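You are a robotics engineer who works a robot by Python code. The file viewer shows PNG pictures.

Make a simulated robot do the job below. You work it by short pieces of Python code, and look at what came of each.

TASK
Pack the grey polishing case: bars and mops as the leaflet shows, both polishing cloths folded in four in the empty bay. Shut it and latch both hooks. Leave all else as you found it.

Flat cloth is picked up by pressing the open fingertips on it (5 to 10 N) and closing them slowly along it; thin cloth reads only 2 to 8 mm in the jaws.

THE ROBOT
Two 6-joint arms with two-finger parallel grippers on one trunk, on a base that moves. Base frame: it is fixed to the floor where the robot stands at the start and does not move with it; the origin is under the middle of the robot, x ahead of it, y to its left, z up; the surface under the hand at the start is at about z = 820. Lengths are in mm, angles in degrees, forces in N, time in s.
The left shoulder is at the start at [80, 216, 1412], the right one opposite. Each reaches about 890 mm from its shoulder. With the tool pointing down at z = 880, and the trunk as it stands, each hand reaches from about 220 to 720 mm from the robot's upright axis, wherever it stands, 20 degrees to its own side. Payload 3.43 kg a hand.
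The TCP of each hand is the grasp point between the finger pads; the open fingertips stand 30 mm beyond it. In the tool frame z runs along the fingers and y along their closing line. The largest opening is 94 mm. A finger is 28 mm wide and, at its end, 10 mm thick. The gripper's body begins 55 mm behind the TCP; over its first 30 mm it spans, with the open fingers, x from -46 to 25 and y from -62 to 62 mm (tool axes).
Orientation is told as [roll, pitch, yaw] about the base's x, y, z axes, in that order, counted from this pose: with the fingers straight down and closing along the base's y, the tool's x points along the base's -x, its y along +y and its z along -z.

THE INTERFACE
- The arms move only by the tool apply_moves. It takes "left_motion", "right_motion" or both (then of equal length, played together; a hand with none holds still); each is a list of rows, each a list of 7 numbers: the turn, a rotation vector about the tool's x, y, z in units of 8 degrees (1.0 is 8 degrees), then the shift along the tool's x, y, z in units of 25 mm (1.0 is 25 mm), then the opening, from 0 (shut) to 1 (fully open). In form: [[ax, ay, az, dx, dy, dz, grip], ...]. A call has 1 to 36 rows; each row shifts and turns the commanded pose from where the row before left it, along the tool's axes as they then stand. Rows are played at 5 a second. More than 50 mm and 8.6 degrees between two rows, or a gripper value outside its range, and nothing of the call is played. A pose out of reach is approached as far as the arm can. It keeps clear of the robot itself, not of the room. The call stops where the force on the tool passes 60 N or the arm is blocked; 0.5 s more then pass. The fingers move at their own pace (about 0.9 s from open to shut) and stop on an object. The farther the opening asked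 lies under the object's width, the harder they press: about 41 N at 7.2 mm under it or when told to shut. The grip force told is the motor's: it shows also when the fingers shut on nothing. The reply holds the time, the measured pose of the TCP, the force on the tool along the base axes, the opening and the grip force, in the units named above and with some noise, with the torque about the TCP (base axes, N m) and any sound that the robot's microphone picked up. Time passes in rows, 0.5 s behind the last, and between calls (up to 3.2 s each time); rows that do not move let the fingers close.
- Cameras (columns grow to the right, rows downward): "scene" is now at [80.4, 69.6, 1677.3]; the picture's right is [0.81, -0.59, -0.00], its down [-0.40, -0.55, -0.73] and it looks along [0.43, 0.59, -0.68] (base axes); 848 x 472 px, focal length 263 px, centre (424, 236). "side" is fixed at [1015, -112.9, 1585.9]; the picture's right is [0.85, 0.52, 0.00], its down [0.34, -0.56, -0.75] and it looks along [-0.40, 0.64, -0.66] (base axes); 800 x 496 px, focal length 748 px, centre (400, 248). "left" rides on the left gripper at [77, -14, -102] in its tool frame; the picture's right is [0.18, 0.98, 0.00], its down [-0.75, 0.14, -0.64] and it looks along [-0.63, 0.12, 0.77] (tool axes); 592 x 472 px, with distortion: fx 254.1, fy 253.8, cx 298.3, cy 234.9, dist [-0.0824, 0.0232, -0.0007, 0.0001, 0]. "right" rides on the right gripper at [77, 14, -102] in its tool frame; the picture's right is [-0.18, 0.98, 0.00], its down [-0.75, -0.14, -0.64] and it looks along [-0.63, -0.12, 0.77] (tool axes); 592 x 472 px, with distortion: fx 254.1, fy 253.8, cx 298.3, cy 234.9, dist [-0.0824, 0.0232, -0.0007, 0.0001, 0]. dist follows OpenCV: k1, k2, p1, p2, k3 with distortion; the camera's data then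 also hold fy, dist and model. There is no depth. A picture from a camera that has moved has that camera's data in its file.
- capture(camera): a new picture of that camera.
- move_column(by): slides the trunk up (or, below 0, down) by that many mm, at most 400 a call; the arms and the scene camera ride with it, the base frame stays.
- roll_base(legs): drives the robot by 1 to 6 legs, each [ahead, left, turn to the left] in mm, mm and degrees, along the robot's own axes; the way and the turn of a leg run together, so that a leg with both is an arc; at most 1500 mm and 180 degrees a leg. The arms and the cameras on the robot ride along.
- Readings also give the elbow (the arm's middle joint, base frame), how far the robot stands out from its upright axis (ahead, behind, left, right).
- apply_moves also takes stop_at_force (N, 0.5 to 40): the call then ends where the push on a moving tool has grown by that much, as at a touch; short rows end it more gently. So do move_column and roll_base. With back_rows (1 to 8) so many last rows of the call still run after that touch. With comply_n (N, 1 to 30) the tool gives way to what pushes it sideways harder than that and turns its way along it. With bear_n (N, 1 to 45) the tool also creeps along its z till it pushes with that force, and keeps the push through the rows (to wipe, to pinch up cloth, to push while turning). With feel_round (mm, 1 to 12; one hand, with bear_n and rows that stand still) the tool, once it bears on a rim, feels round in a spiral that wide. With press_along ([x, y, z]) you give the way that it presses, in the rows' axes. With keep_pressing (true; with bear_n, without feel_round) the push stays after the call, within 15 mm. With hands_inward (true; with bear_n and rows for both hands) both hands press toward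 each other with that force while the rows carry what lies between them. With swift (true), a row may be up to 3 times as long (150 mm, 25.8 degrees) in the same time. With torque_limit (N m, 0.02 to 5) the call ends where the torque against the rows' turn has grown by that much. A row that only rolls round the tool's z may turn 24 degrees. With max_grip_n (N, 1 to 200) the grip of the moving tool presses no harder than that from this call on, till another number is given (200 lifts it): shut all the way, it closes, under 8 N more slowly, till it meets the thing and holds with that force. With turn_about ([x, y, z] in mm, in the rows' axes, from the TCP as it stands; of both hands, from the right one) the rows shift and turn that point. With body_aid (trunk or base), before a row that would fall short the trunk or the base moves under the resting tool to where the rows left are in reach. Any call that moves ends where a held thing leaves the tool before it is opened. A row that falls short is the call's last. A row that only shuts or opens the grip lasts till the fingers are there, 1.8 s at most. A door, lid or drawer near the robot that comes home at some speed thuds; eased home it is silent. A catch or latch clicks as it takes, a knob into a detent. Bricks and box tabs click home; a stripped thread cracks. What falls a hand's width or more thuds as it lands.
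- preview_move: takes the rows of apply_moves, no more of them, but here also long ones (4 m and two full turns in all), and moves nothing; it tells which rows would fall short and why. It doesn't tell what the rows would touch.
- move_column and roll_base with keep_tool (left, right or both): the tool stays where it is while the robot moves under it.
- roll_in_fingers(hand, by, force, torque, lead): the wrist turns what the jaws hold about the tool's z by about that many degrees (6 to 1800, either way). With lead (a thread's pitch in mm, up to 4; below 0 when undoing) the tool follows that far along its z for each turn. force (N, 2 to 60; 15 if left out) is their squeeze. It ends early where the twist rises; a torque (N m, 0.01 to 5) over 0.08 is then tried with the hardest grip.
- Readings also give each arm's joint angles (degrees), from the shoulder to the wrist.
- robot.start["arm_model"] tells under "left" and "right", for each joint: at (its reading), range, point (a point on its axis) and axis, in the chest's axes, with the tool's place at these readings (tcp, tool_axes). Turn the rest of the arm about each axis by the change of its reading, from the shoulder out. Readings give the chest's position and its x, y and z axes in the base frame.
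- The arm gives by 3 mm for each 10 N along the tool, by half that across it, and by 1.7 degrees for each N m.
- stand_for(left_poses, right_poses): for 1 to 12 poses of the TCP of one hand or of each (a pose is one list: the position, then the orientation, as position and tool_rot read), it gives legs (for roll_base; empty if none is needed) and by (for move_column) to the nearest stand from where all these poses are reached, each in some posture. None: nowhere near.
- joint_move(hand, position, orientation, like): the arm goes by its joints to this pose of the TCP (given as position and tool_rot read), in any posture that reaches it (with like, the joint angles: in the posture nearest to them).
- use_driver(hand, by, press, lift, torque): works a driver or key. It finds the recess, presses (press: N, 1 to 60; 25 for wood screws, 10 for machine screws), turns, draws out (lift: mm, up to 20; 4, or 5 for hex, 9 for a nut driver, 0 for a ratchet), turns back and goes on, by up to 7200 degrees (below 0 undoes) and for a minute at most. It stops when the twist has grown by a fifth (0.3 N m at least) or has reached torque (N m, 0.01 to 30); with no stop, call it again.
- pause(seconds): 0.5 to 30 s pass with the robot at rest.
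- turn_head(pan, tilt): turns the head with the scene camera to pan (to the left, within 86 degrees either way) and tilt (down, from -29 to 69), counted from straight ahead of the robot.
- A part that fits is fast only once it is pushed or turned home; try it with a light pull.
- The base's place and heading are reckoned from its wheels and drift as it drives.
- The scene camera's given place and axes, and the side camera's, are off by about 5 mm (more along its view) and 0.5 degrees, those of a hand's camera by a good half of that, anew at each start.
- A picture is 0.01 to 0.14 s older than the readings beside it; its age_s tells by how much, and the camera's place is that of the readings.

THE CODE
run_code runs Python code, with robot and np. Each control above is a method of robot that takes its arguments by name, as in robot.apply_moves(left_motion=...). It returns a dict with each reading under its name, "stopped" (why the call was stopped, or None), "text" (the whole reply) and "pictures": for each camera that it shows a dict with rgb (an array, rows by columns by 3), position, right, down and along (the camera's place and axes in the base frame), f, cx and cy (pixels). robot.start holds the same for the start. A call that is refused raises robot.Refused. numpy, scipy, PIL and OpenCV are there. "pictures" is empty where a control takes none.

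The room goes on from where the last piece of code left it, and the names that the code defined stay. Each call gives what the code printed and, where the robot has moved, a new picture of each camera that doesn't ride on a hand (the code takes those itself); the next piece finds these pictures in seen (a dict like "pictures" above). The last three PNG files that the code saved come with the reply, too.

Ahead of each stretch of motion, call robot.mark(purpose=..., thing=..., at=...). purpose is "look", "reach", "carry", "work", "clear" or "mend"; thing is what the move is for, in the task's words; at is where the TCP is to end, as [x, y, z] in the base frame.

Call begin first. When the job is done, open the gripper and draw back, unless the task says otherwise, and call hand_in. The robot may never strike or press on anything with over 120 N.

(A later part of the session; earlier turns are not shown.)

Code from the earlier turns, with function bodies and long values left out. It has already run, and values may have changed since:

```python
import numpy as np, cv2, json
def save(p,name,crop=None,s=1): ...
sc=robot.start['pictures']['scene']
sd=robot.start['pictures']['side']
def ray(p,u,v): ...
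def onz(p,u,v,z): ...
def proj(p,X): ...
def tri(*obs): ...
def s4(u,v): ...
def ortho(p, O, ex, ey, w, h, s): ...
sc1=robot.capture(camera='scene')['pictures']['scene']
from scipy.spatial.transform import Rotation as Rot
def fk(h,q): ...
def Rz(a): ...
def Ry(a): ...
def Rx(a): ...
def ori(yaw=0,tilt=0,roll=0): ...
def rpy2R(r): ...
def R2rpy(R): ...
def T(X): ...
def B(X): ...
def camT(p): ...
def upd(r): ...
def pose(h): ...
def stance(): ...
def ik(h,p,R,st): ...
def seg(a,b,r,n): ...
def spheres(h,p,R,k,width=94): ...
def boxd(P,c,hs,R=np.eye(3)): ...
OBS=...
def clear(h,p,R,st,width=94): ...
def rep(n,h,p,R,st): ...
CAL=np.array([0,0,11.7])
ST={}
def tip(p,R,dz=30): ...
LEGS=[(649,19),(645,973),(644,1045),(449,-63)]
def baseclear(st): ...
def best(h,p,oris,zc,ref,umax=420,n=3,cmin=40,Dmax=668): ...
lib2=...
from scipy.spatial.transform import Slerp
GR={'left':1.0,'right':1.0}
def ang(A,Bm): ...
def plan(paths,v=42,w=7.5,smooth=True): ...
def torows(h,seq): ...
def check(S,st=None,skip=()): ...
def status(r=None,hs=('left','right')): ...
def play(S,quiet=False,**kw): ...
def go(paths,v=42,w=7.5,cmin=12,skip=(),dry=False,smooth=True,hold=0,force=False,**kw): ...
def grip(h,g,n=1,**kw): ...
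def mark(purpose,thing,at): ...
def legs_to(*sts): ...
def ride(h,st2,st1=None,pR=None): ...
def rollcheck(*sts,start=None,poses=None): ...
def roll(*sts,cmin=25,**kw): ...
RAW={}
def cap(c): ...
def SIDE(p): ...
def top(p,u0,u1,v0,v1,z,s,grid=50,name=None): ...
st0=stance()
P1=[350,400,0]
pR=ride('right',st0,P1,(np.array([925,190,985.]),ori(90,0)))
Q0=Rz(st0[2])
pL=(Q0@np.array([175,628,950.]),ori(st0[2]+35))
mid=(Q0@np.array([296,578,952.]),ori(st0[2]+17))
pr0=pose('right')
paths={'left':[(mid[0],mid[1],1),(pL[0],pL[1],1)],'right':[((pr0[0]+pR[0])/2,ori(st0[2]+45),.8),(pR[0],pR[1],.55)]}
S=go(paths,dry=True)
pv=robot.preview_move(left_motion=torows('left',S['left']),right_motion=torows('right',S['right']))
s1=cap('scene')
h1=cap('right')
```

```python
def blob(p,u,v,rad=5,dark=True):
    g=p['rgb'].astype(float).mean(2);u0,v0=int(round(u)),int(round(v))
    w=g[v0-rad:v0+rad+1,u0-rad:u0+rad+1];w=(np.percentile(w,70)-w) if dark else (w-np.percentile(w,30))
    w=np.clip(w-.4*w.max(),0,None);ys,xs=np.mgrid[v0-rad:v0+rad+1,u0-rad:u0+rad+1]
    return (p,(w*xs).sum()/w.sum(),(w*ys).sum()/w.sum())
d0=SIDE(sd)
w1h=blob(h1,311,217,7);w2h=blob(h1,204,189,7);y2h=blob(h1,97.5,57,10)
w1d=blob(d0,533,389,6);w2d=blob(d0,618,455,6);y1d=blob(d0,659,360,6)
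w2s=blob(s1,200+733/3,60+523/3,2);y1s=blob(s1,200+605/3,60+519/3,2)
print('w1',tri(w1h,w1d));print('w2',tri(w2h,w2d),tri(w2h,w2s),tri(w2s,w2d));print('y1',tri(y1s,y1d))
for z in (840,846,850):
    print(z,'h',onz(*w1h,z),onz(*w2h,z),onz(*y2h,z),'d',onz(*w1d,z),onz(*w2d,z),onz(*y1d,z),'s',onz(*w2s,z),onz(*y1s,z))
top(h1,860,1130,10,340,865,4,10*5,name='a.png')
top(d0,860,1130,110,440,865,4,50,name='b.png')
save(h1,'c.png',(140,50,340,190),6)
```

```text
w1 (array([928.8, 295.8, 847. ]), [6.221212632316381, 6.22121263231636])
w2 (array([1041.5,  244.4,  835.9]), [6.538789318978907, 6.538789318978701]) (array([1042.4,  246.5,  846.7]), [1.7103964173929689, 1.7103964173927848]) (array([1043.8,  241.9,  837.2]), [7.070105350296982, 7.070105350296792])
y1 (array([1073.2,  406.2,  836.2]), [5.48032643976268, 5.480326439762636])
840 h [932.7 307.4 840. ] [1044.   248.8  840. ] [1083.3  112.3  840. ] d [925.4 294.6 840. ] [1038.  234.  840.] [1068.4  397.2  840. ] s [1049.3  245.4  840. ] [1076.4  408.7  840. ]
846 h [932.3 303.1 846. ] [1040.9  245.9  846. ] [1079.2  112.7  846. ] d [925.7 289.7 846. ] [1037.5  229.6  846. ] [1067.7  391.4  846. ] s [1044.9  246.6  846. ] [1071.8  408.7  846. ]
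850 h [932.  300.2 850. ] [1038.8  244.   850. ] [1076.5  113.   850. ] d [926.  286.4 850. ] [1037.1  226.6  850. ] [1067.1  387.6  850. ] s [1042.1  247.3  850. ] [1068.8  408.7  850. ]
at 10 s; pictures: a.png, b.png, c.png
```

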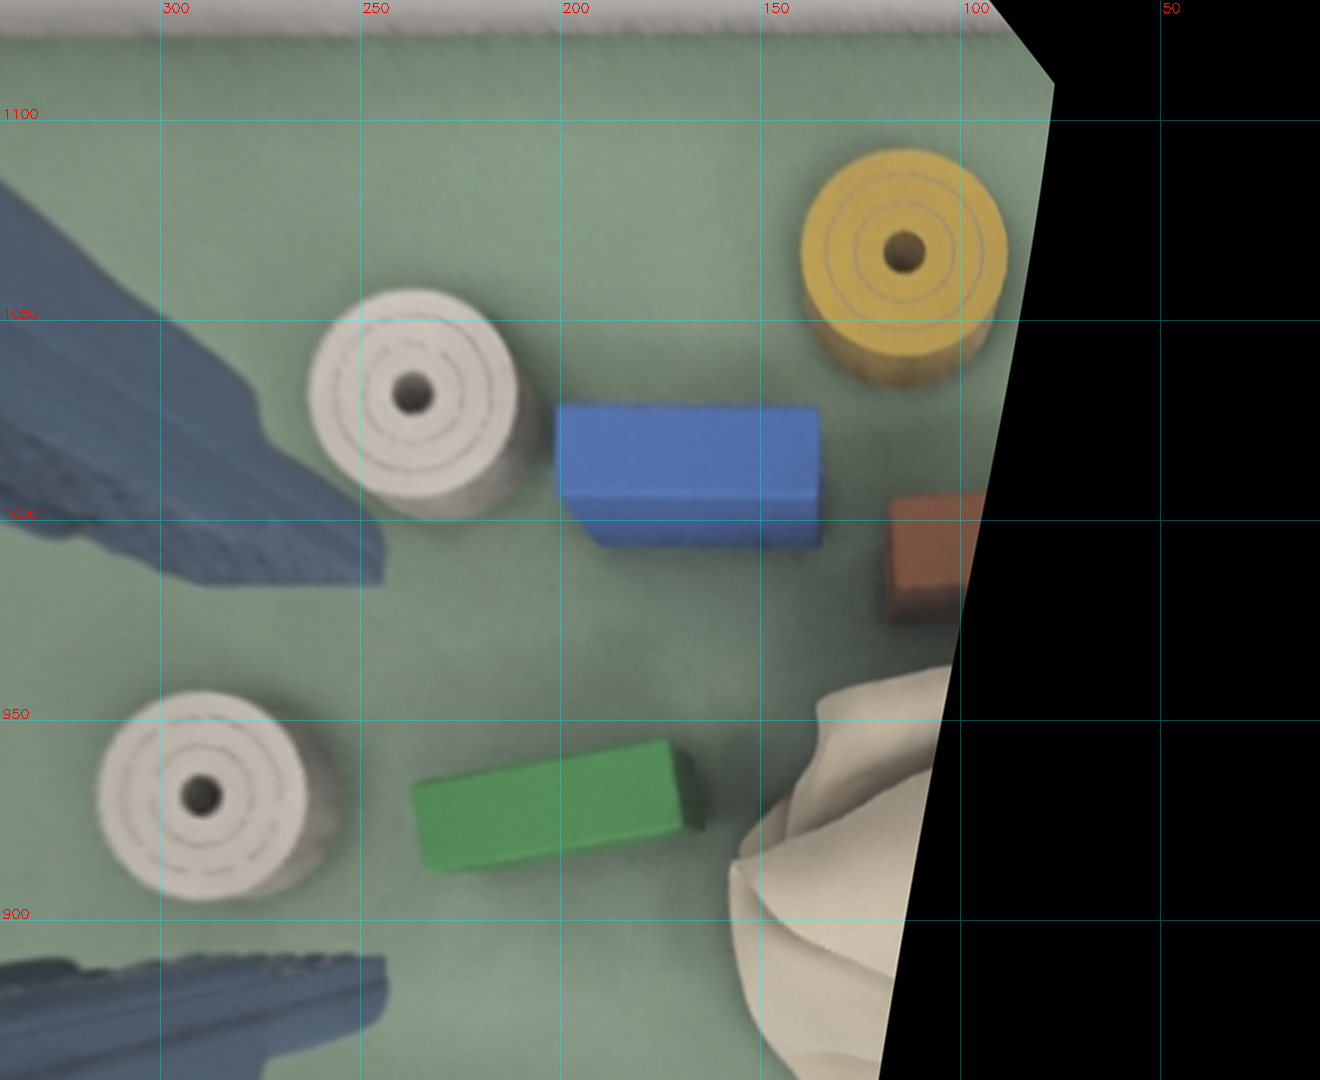

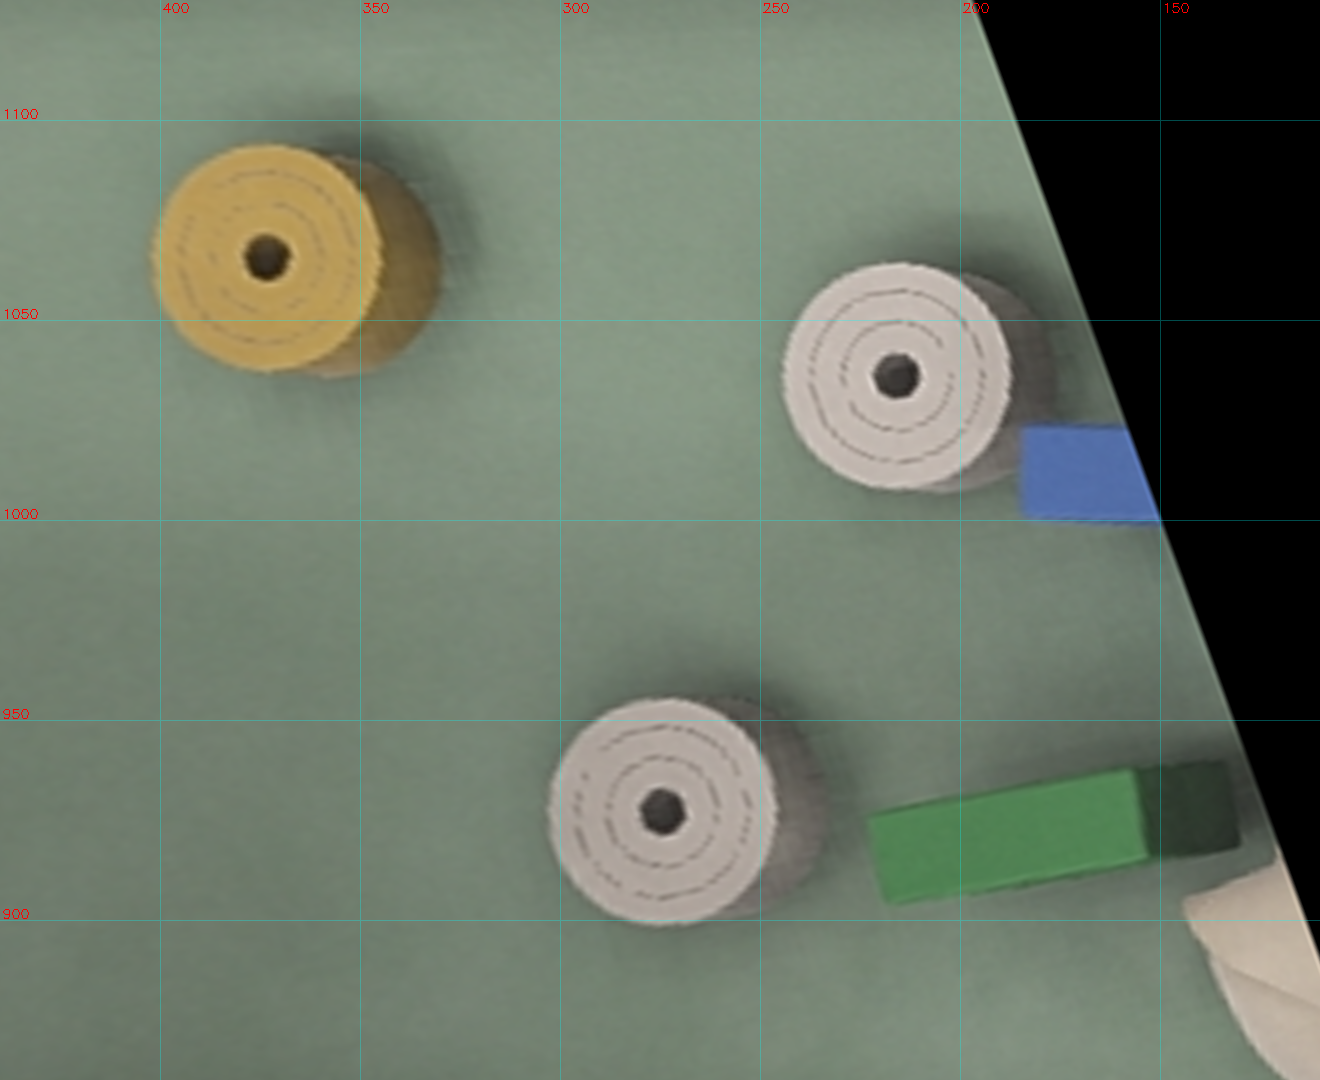

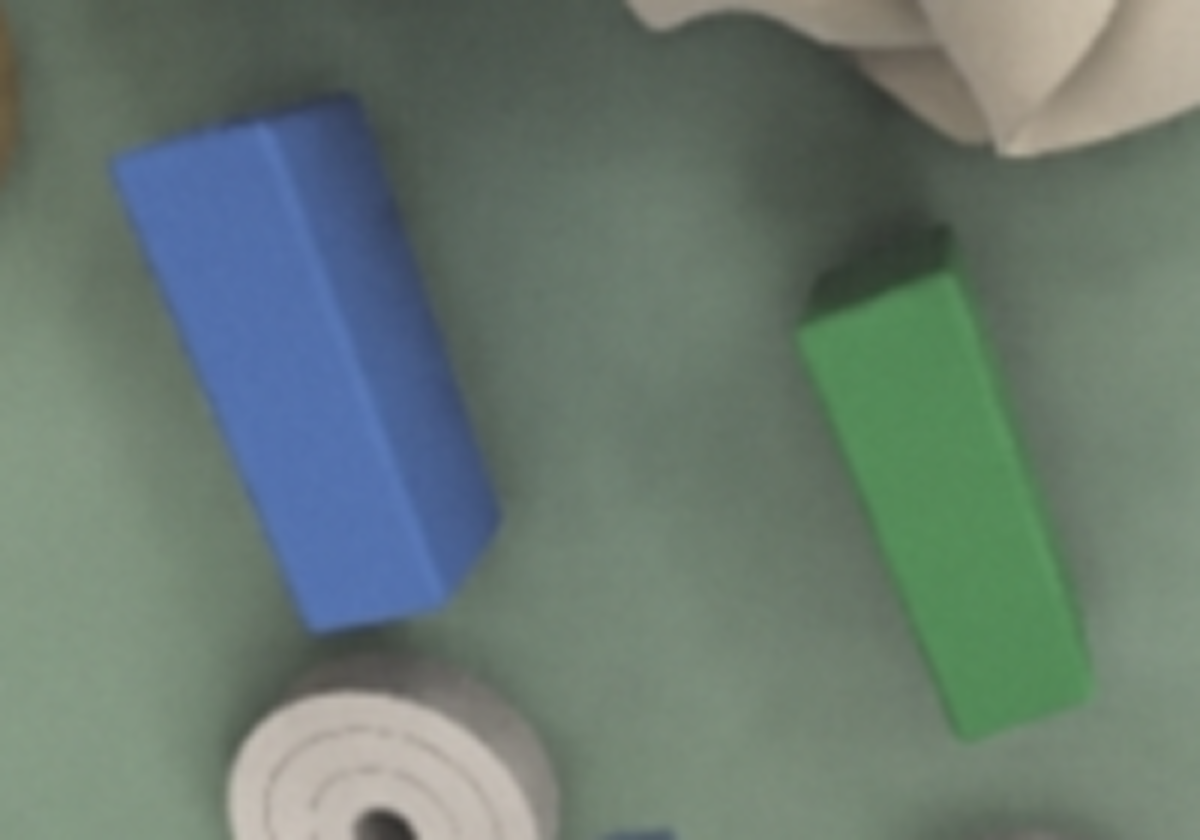

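```python
mark("reach","green bar",[928.6,205.9,869])
r=go({'right':[((928.6,205.9,915),ori(100.4),.5)]},v=30)
h2=cap('right')
def polyfit(p,pts,wd=2.5,n=14,score=None):
    """refine a polygon's edges to sub-pixel; returns corners (pixels)"""
    im=p['rgb'].astype('f4');pts=np.array(pts,float);lines=[]
    for i in range(len(pts)):
        a,b=pts[i],pts[(i+1)%len(pts)];t=(b-a)/np.linalg.norm(b-a);nr=np.array([-t[1],t[0]]);E=[]
        ss=np.arange(-wd-1,wd+1.01,.25)
        for f in np.linspace(.18,.82,n):
            q=a+(b-a)*f+ss[:,None]*nr
            c=cv2.remap(im,q[:,0].astype('f4')[None],q[:,1].astype('f4')[None],cv2.INTER_LINEAR)[0]
            g=np.linalg.norm(c[4:]-c[:-4],axis=1);s2=ss[2:-2];w=np.clip(g-.6*g.max(),0,None)
            E.append(a+(b-a)*f+nr*(w*s2).sum()/w.sum())
        E=np.array(E);l=cv2.fitLine(E.astype('f4'),cv2.DIST_HUBER,0,.01,.01)[:,0];lines.append(l)
    out=[]
    for i in range(len(pts)):
        l1,l2=lines[i-1],lines[i];s=np.linalg.solve(np.array([l1[:2],-l2[:2]]).T,l2[2:]-l1[2:]);out.append(l1[2:]+s[0]*l1[:2])
    return np.array(out)
g1=polyfit(h1,[(140+(x+.5)/6-.5,50+(y+.5)/6-.5) for x,y in[(798,330),(955,268),(1090,700),(965,745)]])
print(g1,[onz(h1,*c,857) for c in g1])
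g2=polyfit(h2,[proj(h2,onz(h1,*c,857))[0] for c in g1],wd=4)
print(g2)
G=[tri((h1,*a),(h2,*b)) for a,b in zip(g1,g2)];print(G)
for n,o in dict(w1=w1h,w2=w2h).items():
    u,v=proj(h2,onz(*o,837))[0];print(n,u,v,tri(o,blob(h2,u,v,9)))
im=h2['rgb'].copy();im=cv2.resize(im,None,fx=2,fy=2,interpolation=cv2.INTER_CUBIC)
for c in g2: cv2.circle(im,(int(c[0]*2+.5),int(c[1]*2+.5)),3,(255,0,0),1)
save(im,'a.png')
```

```text
right [928.1 206.3 914.5] [ -0.    0.1 100.3] w 47.1 g 0.1 F [1.4 0.4 1.3]
t 11.8 stopped None stance [ 351.6  412.     0.4 1411.5]
  > right joints allow a turn about the tool's z of: [270.0, -70.0]
[[272.8 104.1]
 [297.7  94.3]
 [324.1 165.6]
 [299.1 173.9]] [array([945.7, 174.4, 857. ]), array([923.7, 170.6, 857. ]), array([909.7, 237.4, 857. ]), array([935.1, 241.9, 857. ])]
[[271.9 124.3]
 [310.2 117.4]
 [324.3 210.1]
 [292.4 214.8]]
[(array([946. , 174.9, 854.6]), [0.01378289081709387, 0.013782890816955206]), (array([923.1, 169.2, 863. ]), [0.5305595067771364, 0.5305595067769986]), (array([910. , 237.6, 856.9]), [0.3327095569604051, 0.3327095569604427]), (array([934.8, 241.3, 858. ]), [0.21394892166472937, 0.21394892166462087])]
w1 295.84896193509496 258.30145981888467 (array([932.5, 309.2, 837.3]), [0.45111516016112524, 0.45111516016100295])
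w2 166.13801676935068 210.196843723722 (array([1046.8,  251.5,  834.6]), [0.03840830610042814, 0.03840830610031447])
at 12 s; pictures: scene, side, a.png
```

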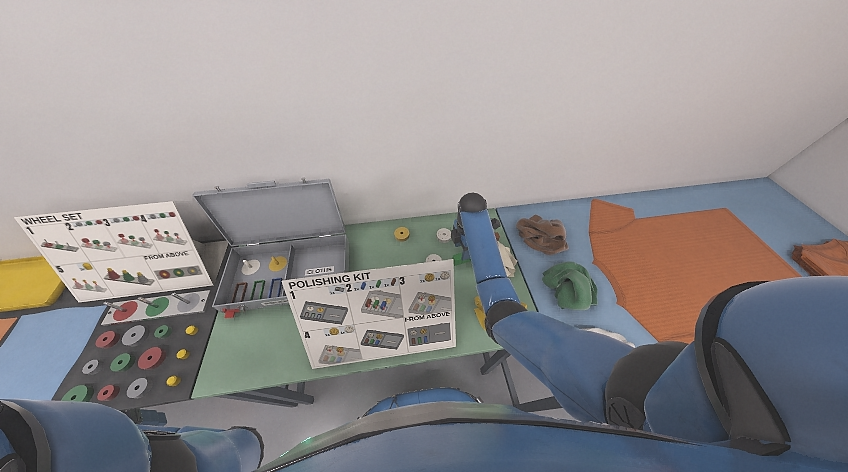

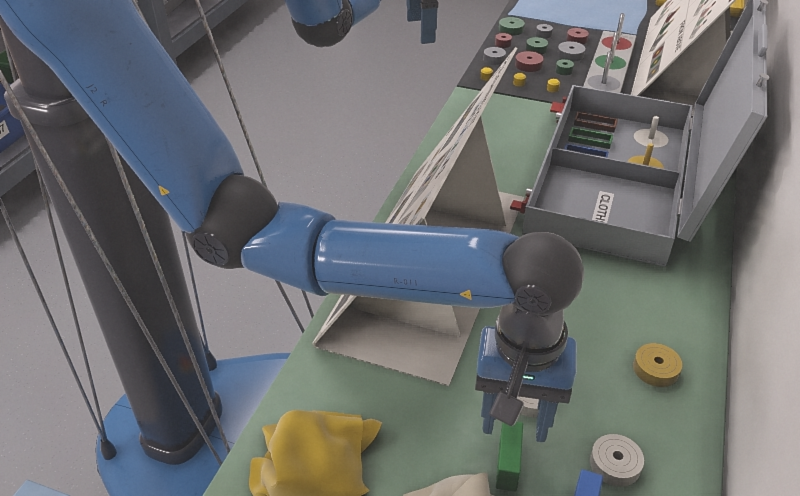

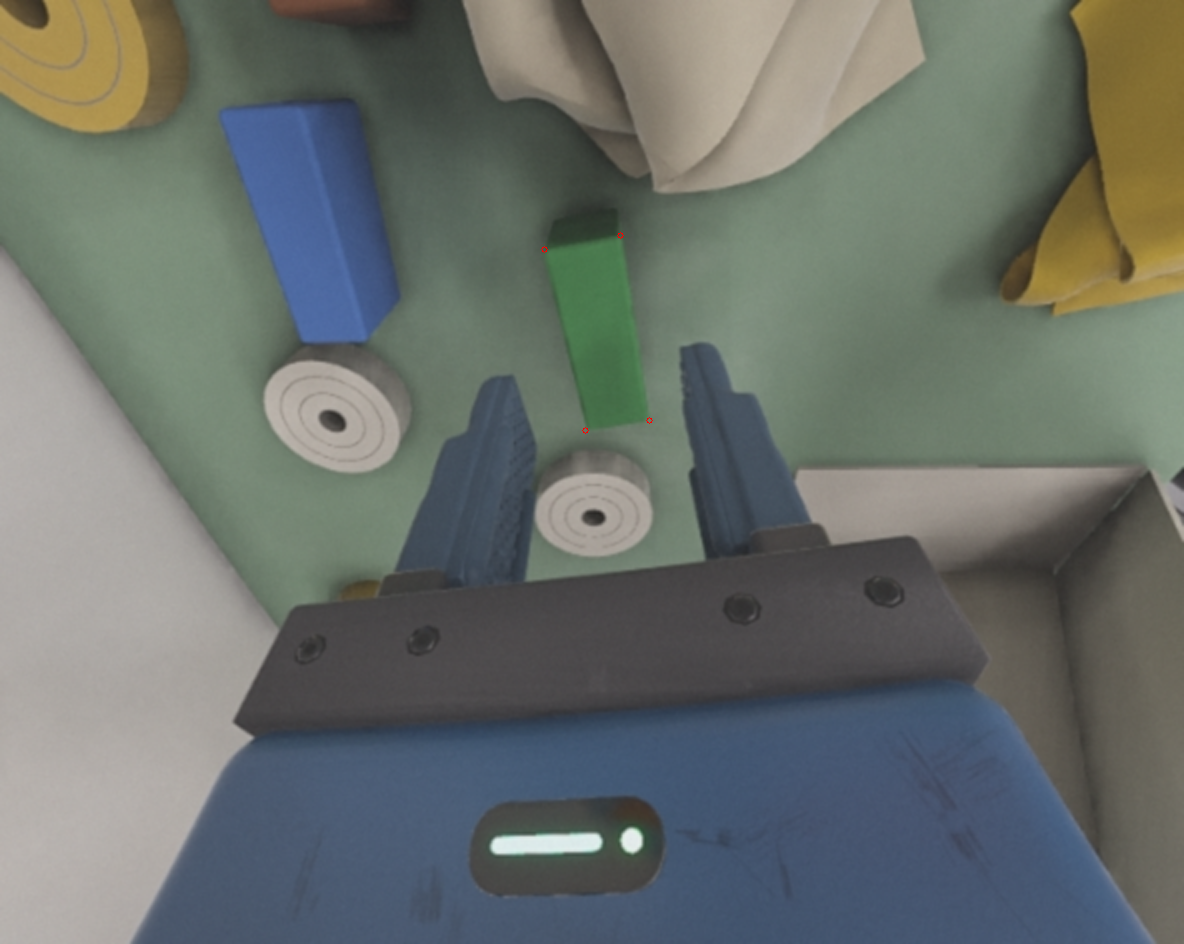

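```python
r=go({'right':[((928.6,205.8,869),ori(100.4),.45)]},v=20,quiet=True)
r=grip('right',0,max_grip_n=25)
hg=cap('right');save(hg,'a.png',None,2)
OBS['leaflet']=(np.array([709,487,955.]),np.array([2,215,153.]),Ry(30.4))
for n,p in dict(blue=(900,850,842),green=(900,907,842),brown=(900,965,842)).items():
    print(n,best('right',p,[(0,0)],1411,(350,400,0),cmin=45,n=2))
for z in (1000,1030,1060,1090):
  for u in (900,930,960):
    st=[350,400,0,1411];print(z,u,rollcheck([350,850,0],start=st,poses={'right':(np.array([u,907-450,z]),ori(0)),'left':ride('left',st)}),ik('right',(u,457,z),ori(0),st)['q'].round())
```

```text
right [929.2 205.5 869.5] [ -0.    0.1 100.3] w 23.4 g 23.9 F [0.4 0.4 1.1]
t 14.5 stopped None stance [ 351.6  412.1    0.4 1411.5]
  > right joints allow a turn about the tool's z of: [270.0, -70.0]
blue [(443, [300, 840, 0, 1411], (0, 0), 658, 48), (456, [320, 840, -5, 1411], (0, 0), 660, 46)]
green [(370, [340, 740, 10, 1411], (0, 0), 665, 46), (375, [360, 760, 5, 1411], (0, 0), 658, 46)]
brown []
1000 900 {'base': 14, 'left': (222, 'leaflet'), 'right': (14, 'leaflet')} [ -30.   34.    0.   76.   -0. -110.   30.]
1000 930 {'base': 14, 'left': (222, 'leaflet'), 'right': (23, 'leaflet')} [ -29.   39.    0.   68.   -0. -106.   29.]
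1000 960 {'base': 14, 'left': (222, 'leaflet'), 'right': (31, 'leaflet')} [ -27.   44.    0.   58.   -0. -102.   27.]
1030 900 {'base': 14, 'left': (222, 'leaflet'), 'right': (34, 'leaflet')} [ -30.   35.    0.   79.   -0. -115.   30.]
1030 930 {'base': 14, 'left': (222, 'leaflet'), 'right': (35, 'leaflet')} [ -29.   40.    0.   71.   -0. -111.   29.]
1030 960 {'base': 14, 'left': (222, 'leaflet'), 'right': (42, 'leaflet')} [ -27.   45.    0.   62.   -0. -107.   27.]
1060 900 {'base': 14, 'left': (222, 'leaflet'), 'right': (46, 'leaflet')} [ -30.   37.    0.   82.   -0. -119.   30.]
1060 930 {'base': 14, 'left': (222, 'leaflet'), 'right': (45, 'leaflet')} [ -29.   41.    0.   74.   -0. -115.   29.]
1060 960 {'base': 14, 'left': (222, 'leaflet'), 'right': (51, 'leaflet')} [ -27.   46.    0.   65.   -0. -111.   27.]
1090 900 {'base': 14, 'left': (222, 'leaflet'), 'right': (54, 'leaflet')} [ -30.   39.    0.   84.   -0. -123.   30.]
1090 930 {'base': 14, 'left': (222, 'leaflet'), 'right': (54, 'leaflet')} [ -29.   43.    0.   76.   -0. -119.   29.]
1090 960 {'base': 14, 'left': (222, 'leaflet'), 'right': (61, 'leaflet')} [ -27.   48.    0.   67.   -0. -115.   27.]
at 15 s; pictures: scene, side, a.png
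```

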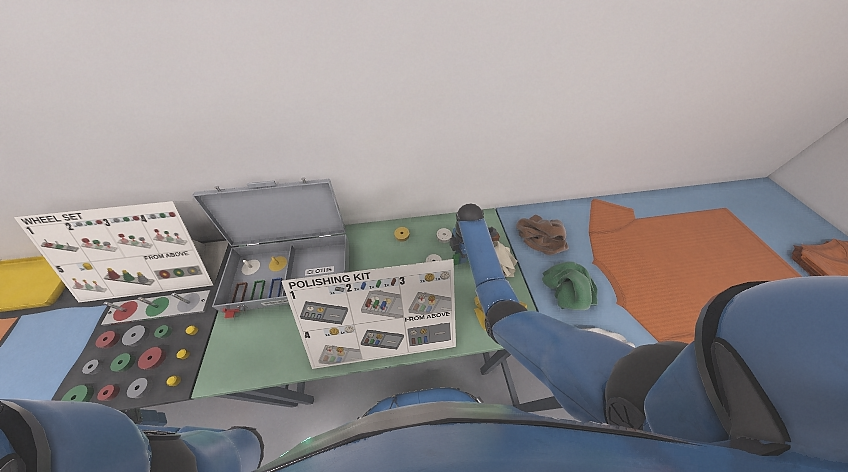

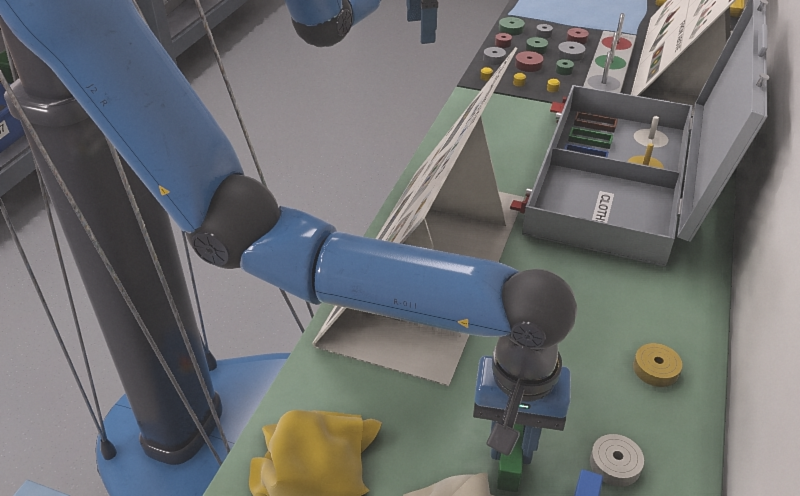

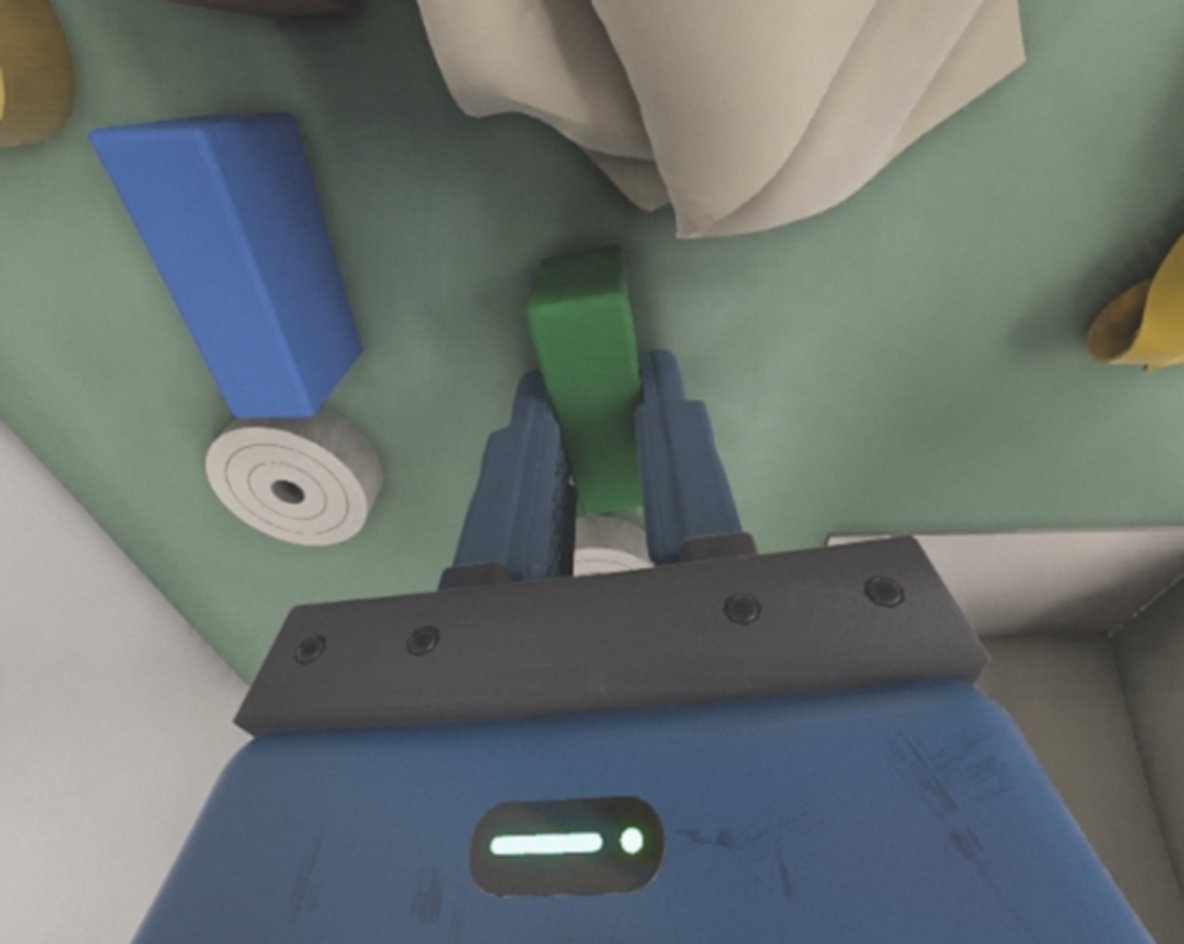

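```python
from scipy.optimize import least_squares
def zoom(p,pts,r=12,s=12,name='z.png',cols=5):
    tiles=[]
    for (u,v) in pts:
        M=np.array([[1/s,0,u-r],[0,1/s,v-r]]);t=cv2.warpAffine(p['rgb'],M,(2*r*s,2*r*s),flags=cv2.INTER_CUBIC|cv2.WARP_INVERSE_MAP).copy()
        cv2.drawMarker(t,(r*s,r*s),(255,0,0),cv2.MARKER_CROSS,14,1);cv2.putText(t,'%.1f,%.1f'%(u,v),(3,14),0,.5,(255,255,0),1);tiles.append(t)
    while len(tiles)%cols: tiles.append(tiles[0]*0)
    im=np.vstack([np.hstack(tiles[i:i+cols]) for i in range(0,len(tiles),cols)])
    if name: save(im,name)
    return im
print('leaf base',tri((h1,394.5,184.5),(h2,399,235),(hg,414.5,267.5)),onz(h2,399,235,822),onz(h2,575,234,822),onz(h1,561,161,822))
print('y2',onz(*y2h,836))
a=zoom(s1,[(282.3,279.5),(453,259),(455.5,346.5),(311.5,368.5),(15,216.5),(174,201.5),(212,285),(79,302),(329.5,179),(213,306)],name=None)
b=zoom(d0,[(516,47),(425,218),(314,345),(449.5,384),(573,85),(691,106),(674,238),(526,206),(754,112),(665,266)],name=None)
save(np.vstack([a,b]),'a.png')
```

```text
leaf base (array([828.7, 291.9, 821.6]), [0.29963582321466614, 0.6517947070417249, 0.38229081557778205]) [828.2 292.2 822. ] [633.8 292.1 822. ] [635.5 291.5 822. ]
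y2 [1086.  112.  836.]
at 15 s; pictures: a.png
```

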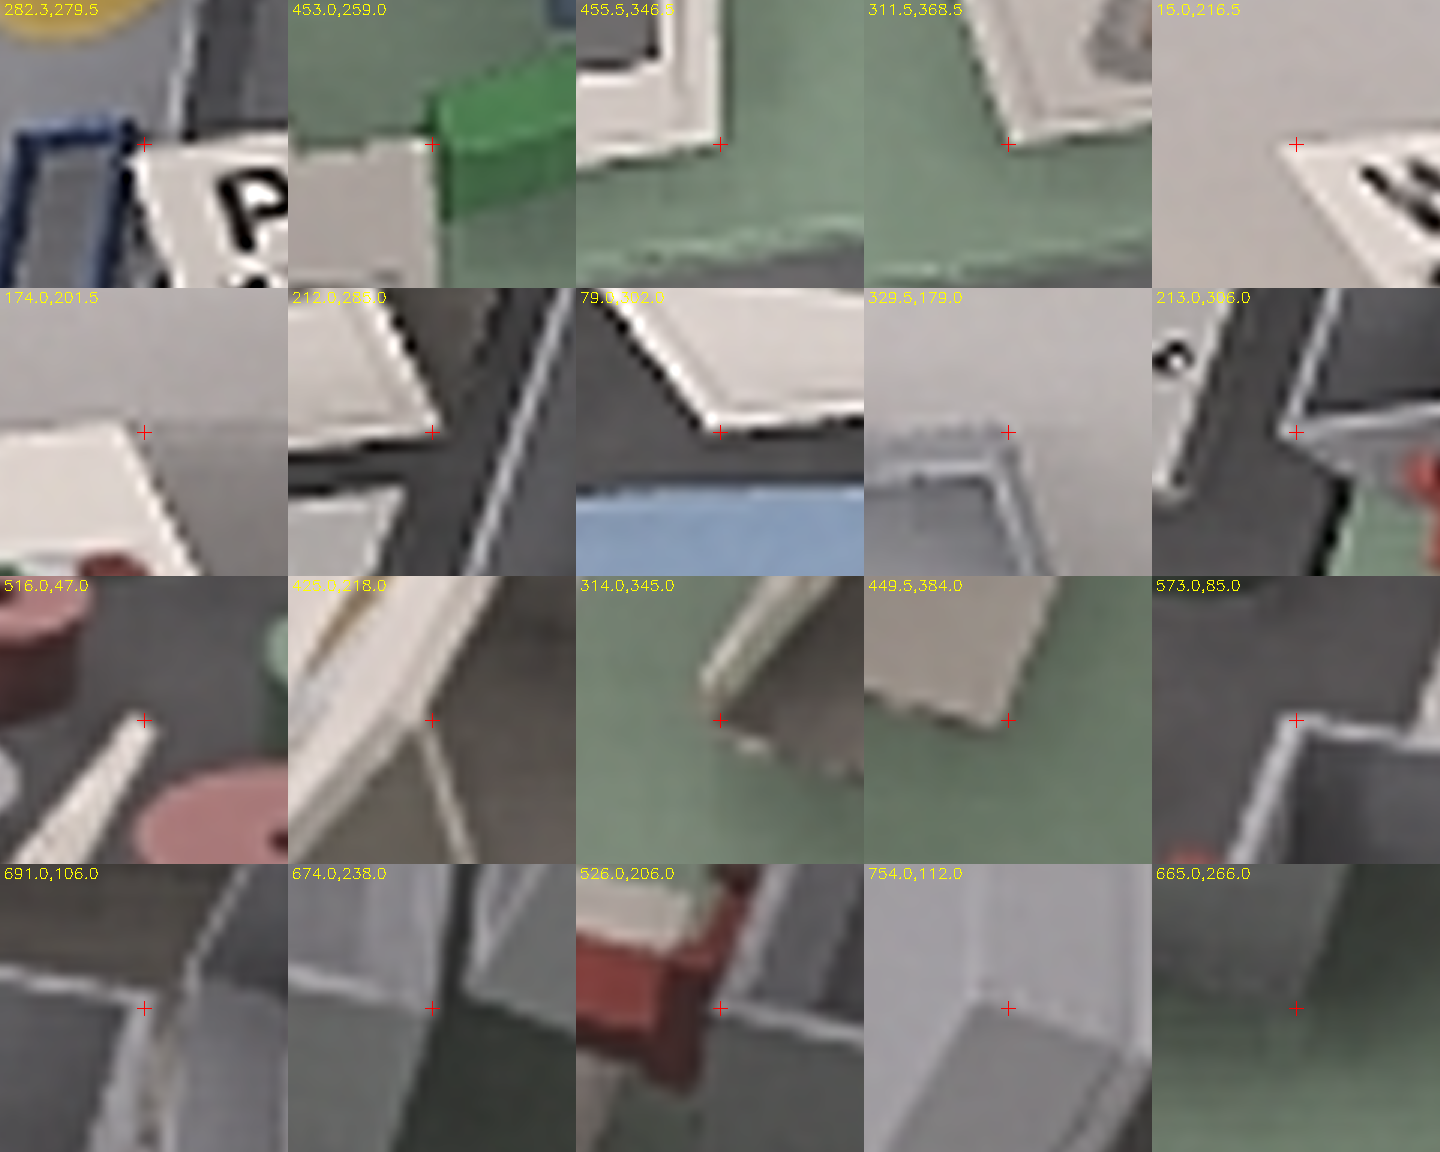

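```python
def adj(p,x):
    q=dict(p);A=np.array([p['right'],p['down'],p['along']]).T;A2=A@Rot.from_rotvec(np.radians(x[3:6])).as_matrix()
    q['position']=np.array(p['position'])+A@x[:3];q['right'],q['down'],q['along']=A2.T;return q
def shift(p,y,c=(0,0)):
    q=dict(p);Q=Rz(y[2]);c=np.array([c[0],c[1],0.]);q['position']=Q@(np.array(p['position'])-c)+c+np.array([y[0],y[1],0])
    for k in('right','down','along'): q[k]=Q@np.array(p[k])
    return q
scA,scB=SIDE(sc),SIDE(sc1)
cams=dict(h1=h1,h2=h2,hg=hg,d=d0,s1=s1,A=scA,B=scB)
b_=lambda p,u,v,r:blob(p,u,v,r)[1:]
OB={'w1':dict(h1=w1h[1:],h2=b_(h2,296,258,9),d=w1d[1:],A=b_(sc,513.8,254.8,2),B=b_(sc1,380.5,219.5,2)),
'w2':dict(h1=w2h[1:],h2=b_(h2,166,210,9),hg=b_(hg,143.5,245.5,11),d=w2d[1:],s1=w2s[1:],A=b_(sc,538.3,247.8,2),B=b_(sc1,397.5,204,2)),
'y2':dict(h1=y2h[1:],A=b_(sc,573,258.5,2),B=b_(sc1,427,200.5,2)),
'y1':dict(d=y1d[1:],s1=y1s[1:]),
'lb':dict(h1=(394.5,184.5),h2=(399,235),hg=(414.5,267.5),d=(448.8,384.7)),
'g0':dict(h1=g1[0],h2=g2[0],d=(520.3,460.2)),
'TL':dict(s1=(281.1,279.8),d=(515.2,46.2),A=(422.5,185.5),B=(250.3,189.5)),
'TR':dict(s1=(453.2,258.4),d=(422.7,217.2),A=(514.5,230.6),B=(368,197)),
'BR':dict(s1=(455.6,346.3),d=(312.3,342.3),A=(478.9,302.2),B=(369,277)),
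'cFL':dict(s1=(211.6,306.3),d=(572,84.3))}
OB['g0'].pop('d')
names=list(OB);X0=np.array([tri(*[(cams[c],*uv) for c,uv in OB[n].items()])[0] for n in names])
def mk(x):
    c=dict(cams);c['d']=adj(shift(d0,x[12:15]),x[:6]);c['s1']=adj(s1,x[6:12]);c['A']=adj(shift(scA,x[12:15]),x[6:12]);c['B']=adj(shift(scB,x[12:15]),x[6:12]);return c
def res(x):
    c=mk(x);X=x[15:].reshape(-1,3);o=[]
    for n,P in zip(names,X):
        for k,uv in OB[n].items(): o+=list((proj(c[k],P)[0]-uv)/.5)
    D=dict(zip(names,X))
    o+=[(np.linalg.norm(D['TL']-D['TR'])-420)/1.5,(D['TL'][2]-D['TR'][2])/.5]+[(D[k][2]-836)/.7 for k in('w1','w2','y1','y2')]
    return np.r_[o,x[:15]/np.array([4,4,7,.4,.4,.4]*2+[15,15,.7])]
s=least_squares(res,np.r_[np.zeros(15),X0.ravel()],loss='soft_l1');np.set_printoptions(precision=2)
print(s.x[:15],np.sqrt(np.mean(s.fun**2)));np.set_printoptions(precision=1)
LM=dict(zip(names,s.x[15:].reshape(-1,3)));print(LM)
XS=s.x.copy();cc=mk(XS);DC=cc['d'];S1=cc['s1']
def cap(c):
    p=robot.capture(camera=c)['pictures'][c];RAW[c]=p
    if c=='side': q=dict(DC);q['rgb']=p['rgb'];return q
    return adj(camT(p),XS[6:12]) if c=='scene' else camT(p)
print('leaflet2',onz(S1,13.6,216.7,1078),onz(S1,172,200.7,1078),onz(S1,212.7,284.7,824))
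zc=LM['cFL'][2]
print('case',[onz(DC,*a,zc) for a in[(572,84.3),(691.5,104.8),(674,238),(525.3,206)]],onz(DC,665,265.5,820))
print('lid',tri((DC,751.5,111),(S1,330,180.5)))
top(DC,780,1120,580,1080,823,3,name='a.png');
```

```text
[ 1.88 -3.46 -0.72 -0.44 -0.24 -0.34 -6.03 -0.54  0.68 -0.27  0.06  0.12
  7.8  12.69  0.2 ] 0.5286574082664272
{'w1': array([932.3, 310.1, 836.1]), 'w2': array([1045.8,  250.5,  836.2]), 'y2': array([1085.9,  112.1,  836.1]), 'y1': array([1074.5,  414.2,  836. ]), 'lb': array([828.9, 291.5, 821.7]), 'g0': array([946. , 174.9, 854.6]), 'TL': array([ 784.2,  710. , 1087.7]), 'TR': array([ 787.9,  289.5, 1087.6]), 'BR': array([636.7, 289.2, 827.9]), 'cFL': array([ 841.3, 1017.8,  876.7])}
leaflet2 [1100.1 1515.9 1078. ] [1106.  1089.5 1078. ] [ 947. 1080.  824.]
case [array([ 841.6, 1018.2,  876.7]), array([1061.7, 1020.3,  876.7]), array([1066.6,  620.4,  876.7]), array([845.4, 617.8, 876.7])] [1066.6  622.6  820. ]
lid (array([1106.9,  614.6, 1101. ]), [0.7651945692815588, 0.7651945692816468])
at 15 s; pictures: a.png
```

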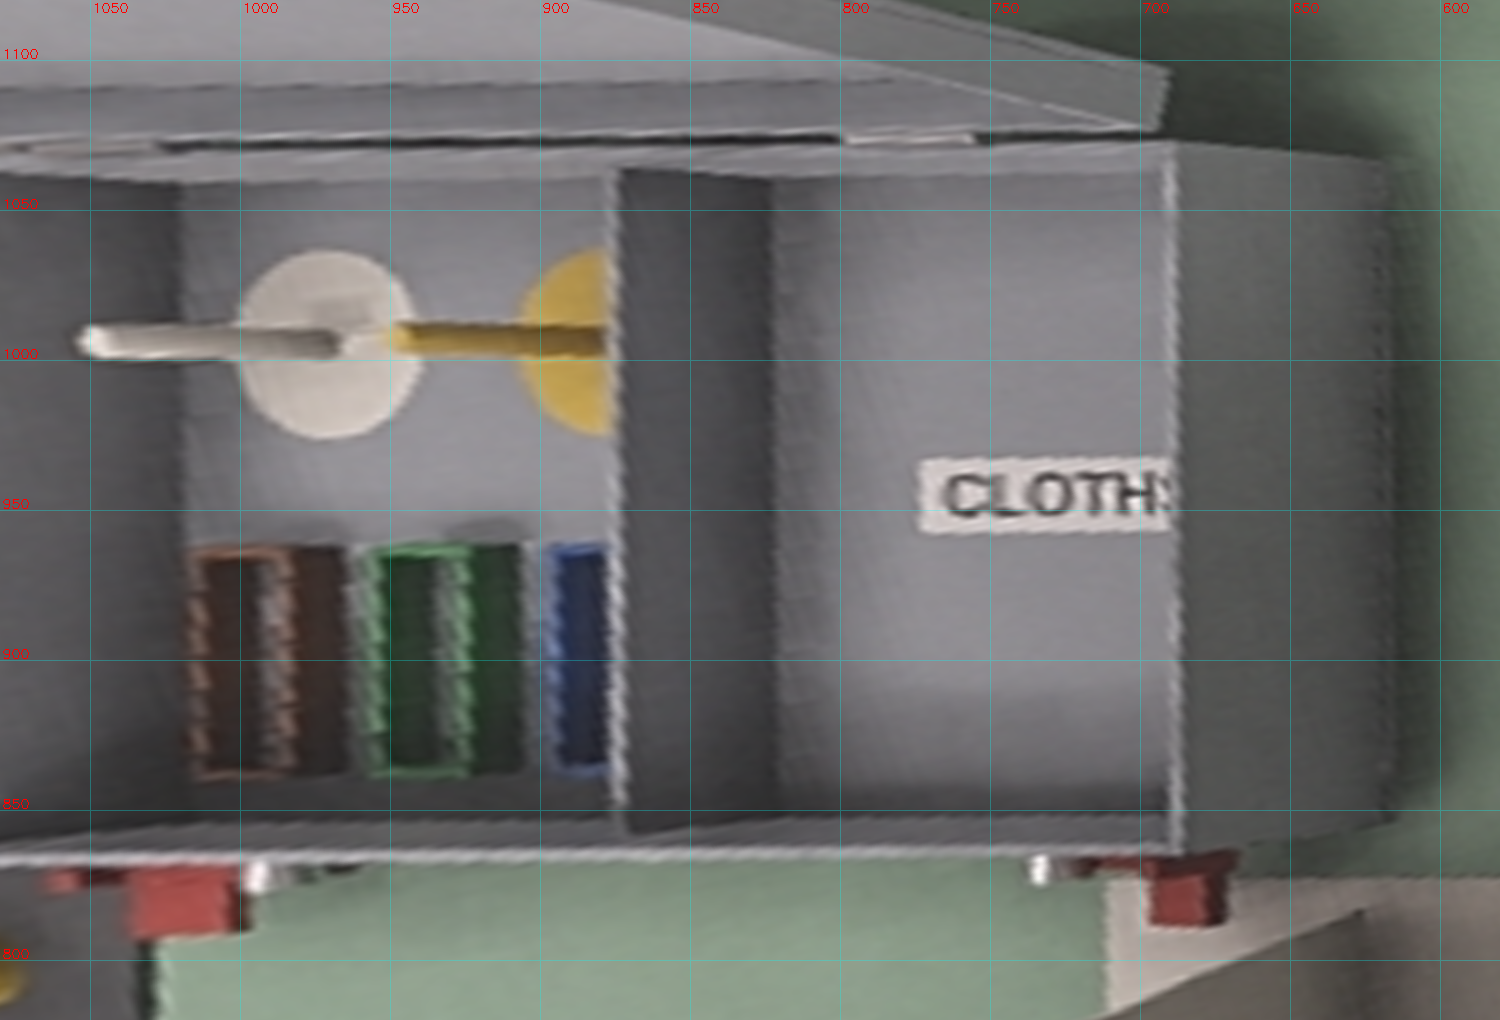

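```python
OBS['leaflet']=(np.array([712,499.5,957.]),np.array([2,211,151.]),Rz(.5)@Ry(30))
OBS['leafsup']=(np.array([772,500,895.]),np.array([40,128,75.]),np.eye(3))
OBS['leaflet2']=(np.array([1023,1293,955.]),np.array([2,213,151.]),Ry(30))
OBS['lid']=(np.array([1095,818,989.]),np.array([9,202,114.]),Rz(.55)@Ry(10.4))
OBS['wall']=(np.array([1265,500,1000.]),np.array([100,3000,1000.]),np.eye(3))
LEGS=[(656,34),(650,988),(648,1060),(457,-49)]
def planepts(O,a,b,n,m): 
    i,j=np.meshgrid(np.linspace(0,1,n),np.linspace(0,1,m));return np.array(O)+i.reshape(-1,1)*np.array(a)+j.reshape(-1,1)*np.array(b)
ex=LM['TR']-LM['TL'];ey=LM['BR']-LM['TR']
PTS=np.r_[planepts(LM['TL']+.02*ex+.02*ey,.96*ex,.96*ey,100,70),planepts((1095,1495,1075),(4,-405,0),(-146,0,-245),90,60),planepts((1050,1010,823),(3,-170,0),(-170,0,0),40,40),planepts((860,1330,835),(0,-290,0),(-230,0,0),60,45),
   planepts((1140,-80,845),(0,-170,0),(-450,0,0),30,70),planepts((1120,-280,821),(0,-200,0),(-560,0,0),30,80)]
def samp(p,g,X):
    uv=proj(p,X).astype('f4');ok=(uv[:,0]>2)&(uv[:,0]<g.shape[1]-3)&(uv[:,1]>2)&(uv[:,1]<g.shape[0]-3)
    from scipy.ndimage import map_coordinates
    return map_coordinates(g,[uv[:,1],uv[:,0]],order=1,mode='nearest'),ok
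def bp(p,s):
    g=p['rgb'].astype('f4').mean(2);return cv2.GaussianBlur(g,(0,0),s)-cv2.GaussianBlur(g,(0,0),s*3)
def localize(apply=True,ref=None):
    global CAL
    p=cap('scene');c=stance()[:2];y=np.zeros(3);ref=ref or S1
    for s_ in(4,2,1):
        a,oka=samp(ref,bp(ref,s_),PTS);g=bp(p,s_);_,ok=samp(shift(p,y,c),g,PTS);ok&=oka
        f=lambda y:np.r_[(samp(shift(p,y,c),g,PTS[ok])[0]-a[ok])/5,y/np.array([10,10,.5])]
        o=least_squares(f,y,loss='cauchy',x_scale=[1,1,.1],diff_step=None,jac=lambda y:np.stack([(f(y+e)-f(y-e))/(2*e.max()) for e in np.diag([.5,.5,.05])],1));y=o.x
    b=samp(shift(p,y,c),g,PTS[ok])[0];print('drift',y.round(2).tolist(),'corr %.2f'%np.corrcoef(a[ok],b)[0,1])
    if apply:
        t=Rz(y[2])[:2,:2]@(CAL[:2]-c)+c+y[:2];CAL=np.array([t[0],t[1],CAL[2]-y[2]])
    return y
CAL=CAL.astype(float)
localize(False)
# keep track of the commanded pose so small errors do not add up
CMD={'left':None,'right':None}
def cpose(h):
    p,R=pose(h)
    if CMD[h] is not None:
        q,Q=T(CMD[h][0]),Rz(-CAL[2])@CMD[h][1]
        if np.linalg.norm(q-p)<8 and ang(R,Q)<3: return q,Q
    return p,R
exec(lib2[lib2.index('def plan'):lib2.index('def check')].replace('p,R=pose(h)','p,R=cpose(h)'))
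def play(S,quiet=False,**kw):
    hs=list(S);n=len(S[hs[0]]);rows={h:torows(h,S[h]) for h in hs}
    for i in range(0,n,36):
        r=upd(robot.apply_moves(**{h+'_motion':rows[h][i:i+36] for h in hs},**kw))
        for h in hs: GR[h]=rows[h][min(n,i+36)-1][6]
        if r['stopped']: break
    for h in hs: CMD[h]=None if (r['stopped'] or 'bear_n' in kw or 'comply_n' in kw) else (B(S[h][-1][0]),Rz(CAL[2])@S[h][-1][1])
    if not quiet or r['stopped']: status(r,hs)
    return r
def roll(*sts,cmin=25,loc=True,**kw):
    c=rollcheck(*sts);print('rollcheck',c)
    assert c['base']>=5 and c['left'][0]>=cmin and c['right'][0]>=cmin
    r=upd(robot.roll_base(legs=legs_to(*sts),**kw));CMD['left']=CMD['right']=None
    if loc: localize()
    status(r);return r
Q1=[345,860,0]
mark("carry","green bar",[901,921,871])
pc,Rc=ride('right',stance(),Q1,(np.array([950,880,1055.]),ori(.5)))
paths={'right':[((929,206,915),ori(100.4),0),((945,225,1030),ori(55),0),(pc,Rc,0)]}
S=go(paths,dry=True)
print(rollcheck(Q1,poses={'right':(pc,Rc)}))
```

```text
drift [0.04, 0.02, -0.0] corr 1.00
check {'right': {'rows': 17, 'clear': (21, 'leaflet', 11), 'D': 595, 'bad': [(7, [-3.0, 30.0, 0.0, 87.0, -0.0, -117.0, -55.0]), (8, [-5.0, 31.0, 0.0, 87.0, -0.0, -118.0, -46.0]), (9, [-7.0, 32.0, 0.0, 86.0, -0.0, -118.0, -36.0])]}}
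{'base': 24, 'left': (223, 'leaflet'), 'right': (39, 'leaflet')}
at 15 s; pictures: none, as the robot has not moved
```

```python
Q1=[345,880,0]
pc,Rc=ride('right',stance(),Q1,(np.array([985,790,1045.]),ori(.5)))
paths={'right':[((932,206,915),ori(100.4),0),((985,240,1010),ori(55),0),(pc,Rc,0)]}
S=go(paths,dry=True);c=check(S)['right']
rc=rollcheck(Q1,poses={'right':(pc,Rc)});print(rc)
if not c['bad'] and c['clear'][0]>=30 and rc['right'][0]>=35:
    r=play(S);r=roll(Q1)
    hq=cap('right');save(hq,'a.png',None,2)
```

```text
check {'right': {'rows': 17, 'clear': (27, 'leaflet', 13), 'D': 597, 'bad': []}}
{'base': 23, 'left': (223, 'leaflet'), 'right': (27, 'leaflet')}
at 15 s; pictures: none, as the robot has not moved
```

```python
Q1=[345,860,0]
pc,Rc=ride('right',stance(),Q1,(np.array([990,880,1065.]),ori(.5)))
paths={'right':[((934,206,915),ori(100.4),0),((1010,260,1045),ori(50),0),(pc,Rc,0)]}
S=go(paths,dry=True);c=check(S)['right']
rc=rollcheck(Q1,poses={'right':(pc,Rc)});print(rc)
if not c['bad'] and c['clear'][0]>=32 and rc['right'][0]>=35:
    r=play(S);r=roll(Q1)
    hq=cap('right');save(hq,'a.png',None,2)
```

```text
check {'right': {'rows': 17, 'clear': (36, 'leaflet', 4), 'D': 629, 'bad': []}}
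{'base': 24, 'left': (223, 'leaflet'), 'right': (59, 'leaflet')}
right [ 995.3  436.6 1065.3] [0.2 0.  1. ] w 23.4 g 23.7 F [ 1.5 -0.5 -0.2]
t 18.4 stopped None stance [ 351.8  411.9    0.4 1411.5]
  > right joints allow a turn about the tool's z of: [150.0, -190.0]
rollcheck {'base': 24, 'left': (223, 'leaflet'), 'right': (58, 'leaflet')}
drift [3.65, -4.58, -0.28] corr 0.72
left [ 528.6 1481.1  951.1] [ 0.  -0.1 34.1] w 94.0 g 0.1 F [-0.1  0.   0.7]
right [ 990.6  867.8 1065.6] [0.3 0.  0. ] w 23.4 g 23.8 F [-0.7  1.5 -0.3]
t 21.8 stopped None stance [ 346.6  854.9   -0.7 1411.5]
at 22 s; pictures: scene, side, a.png
```

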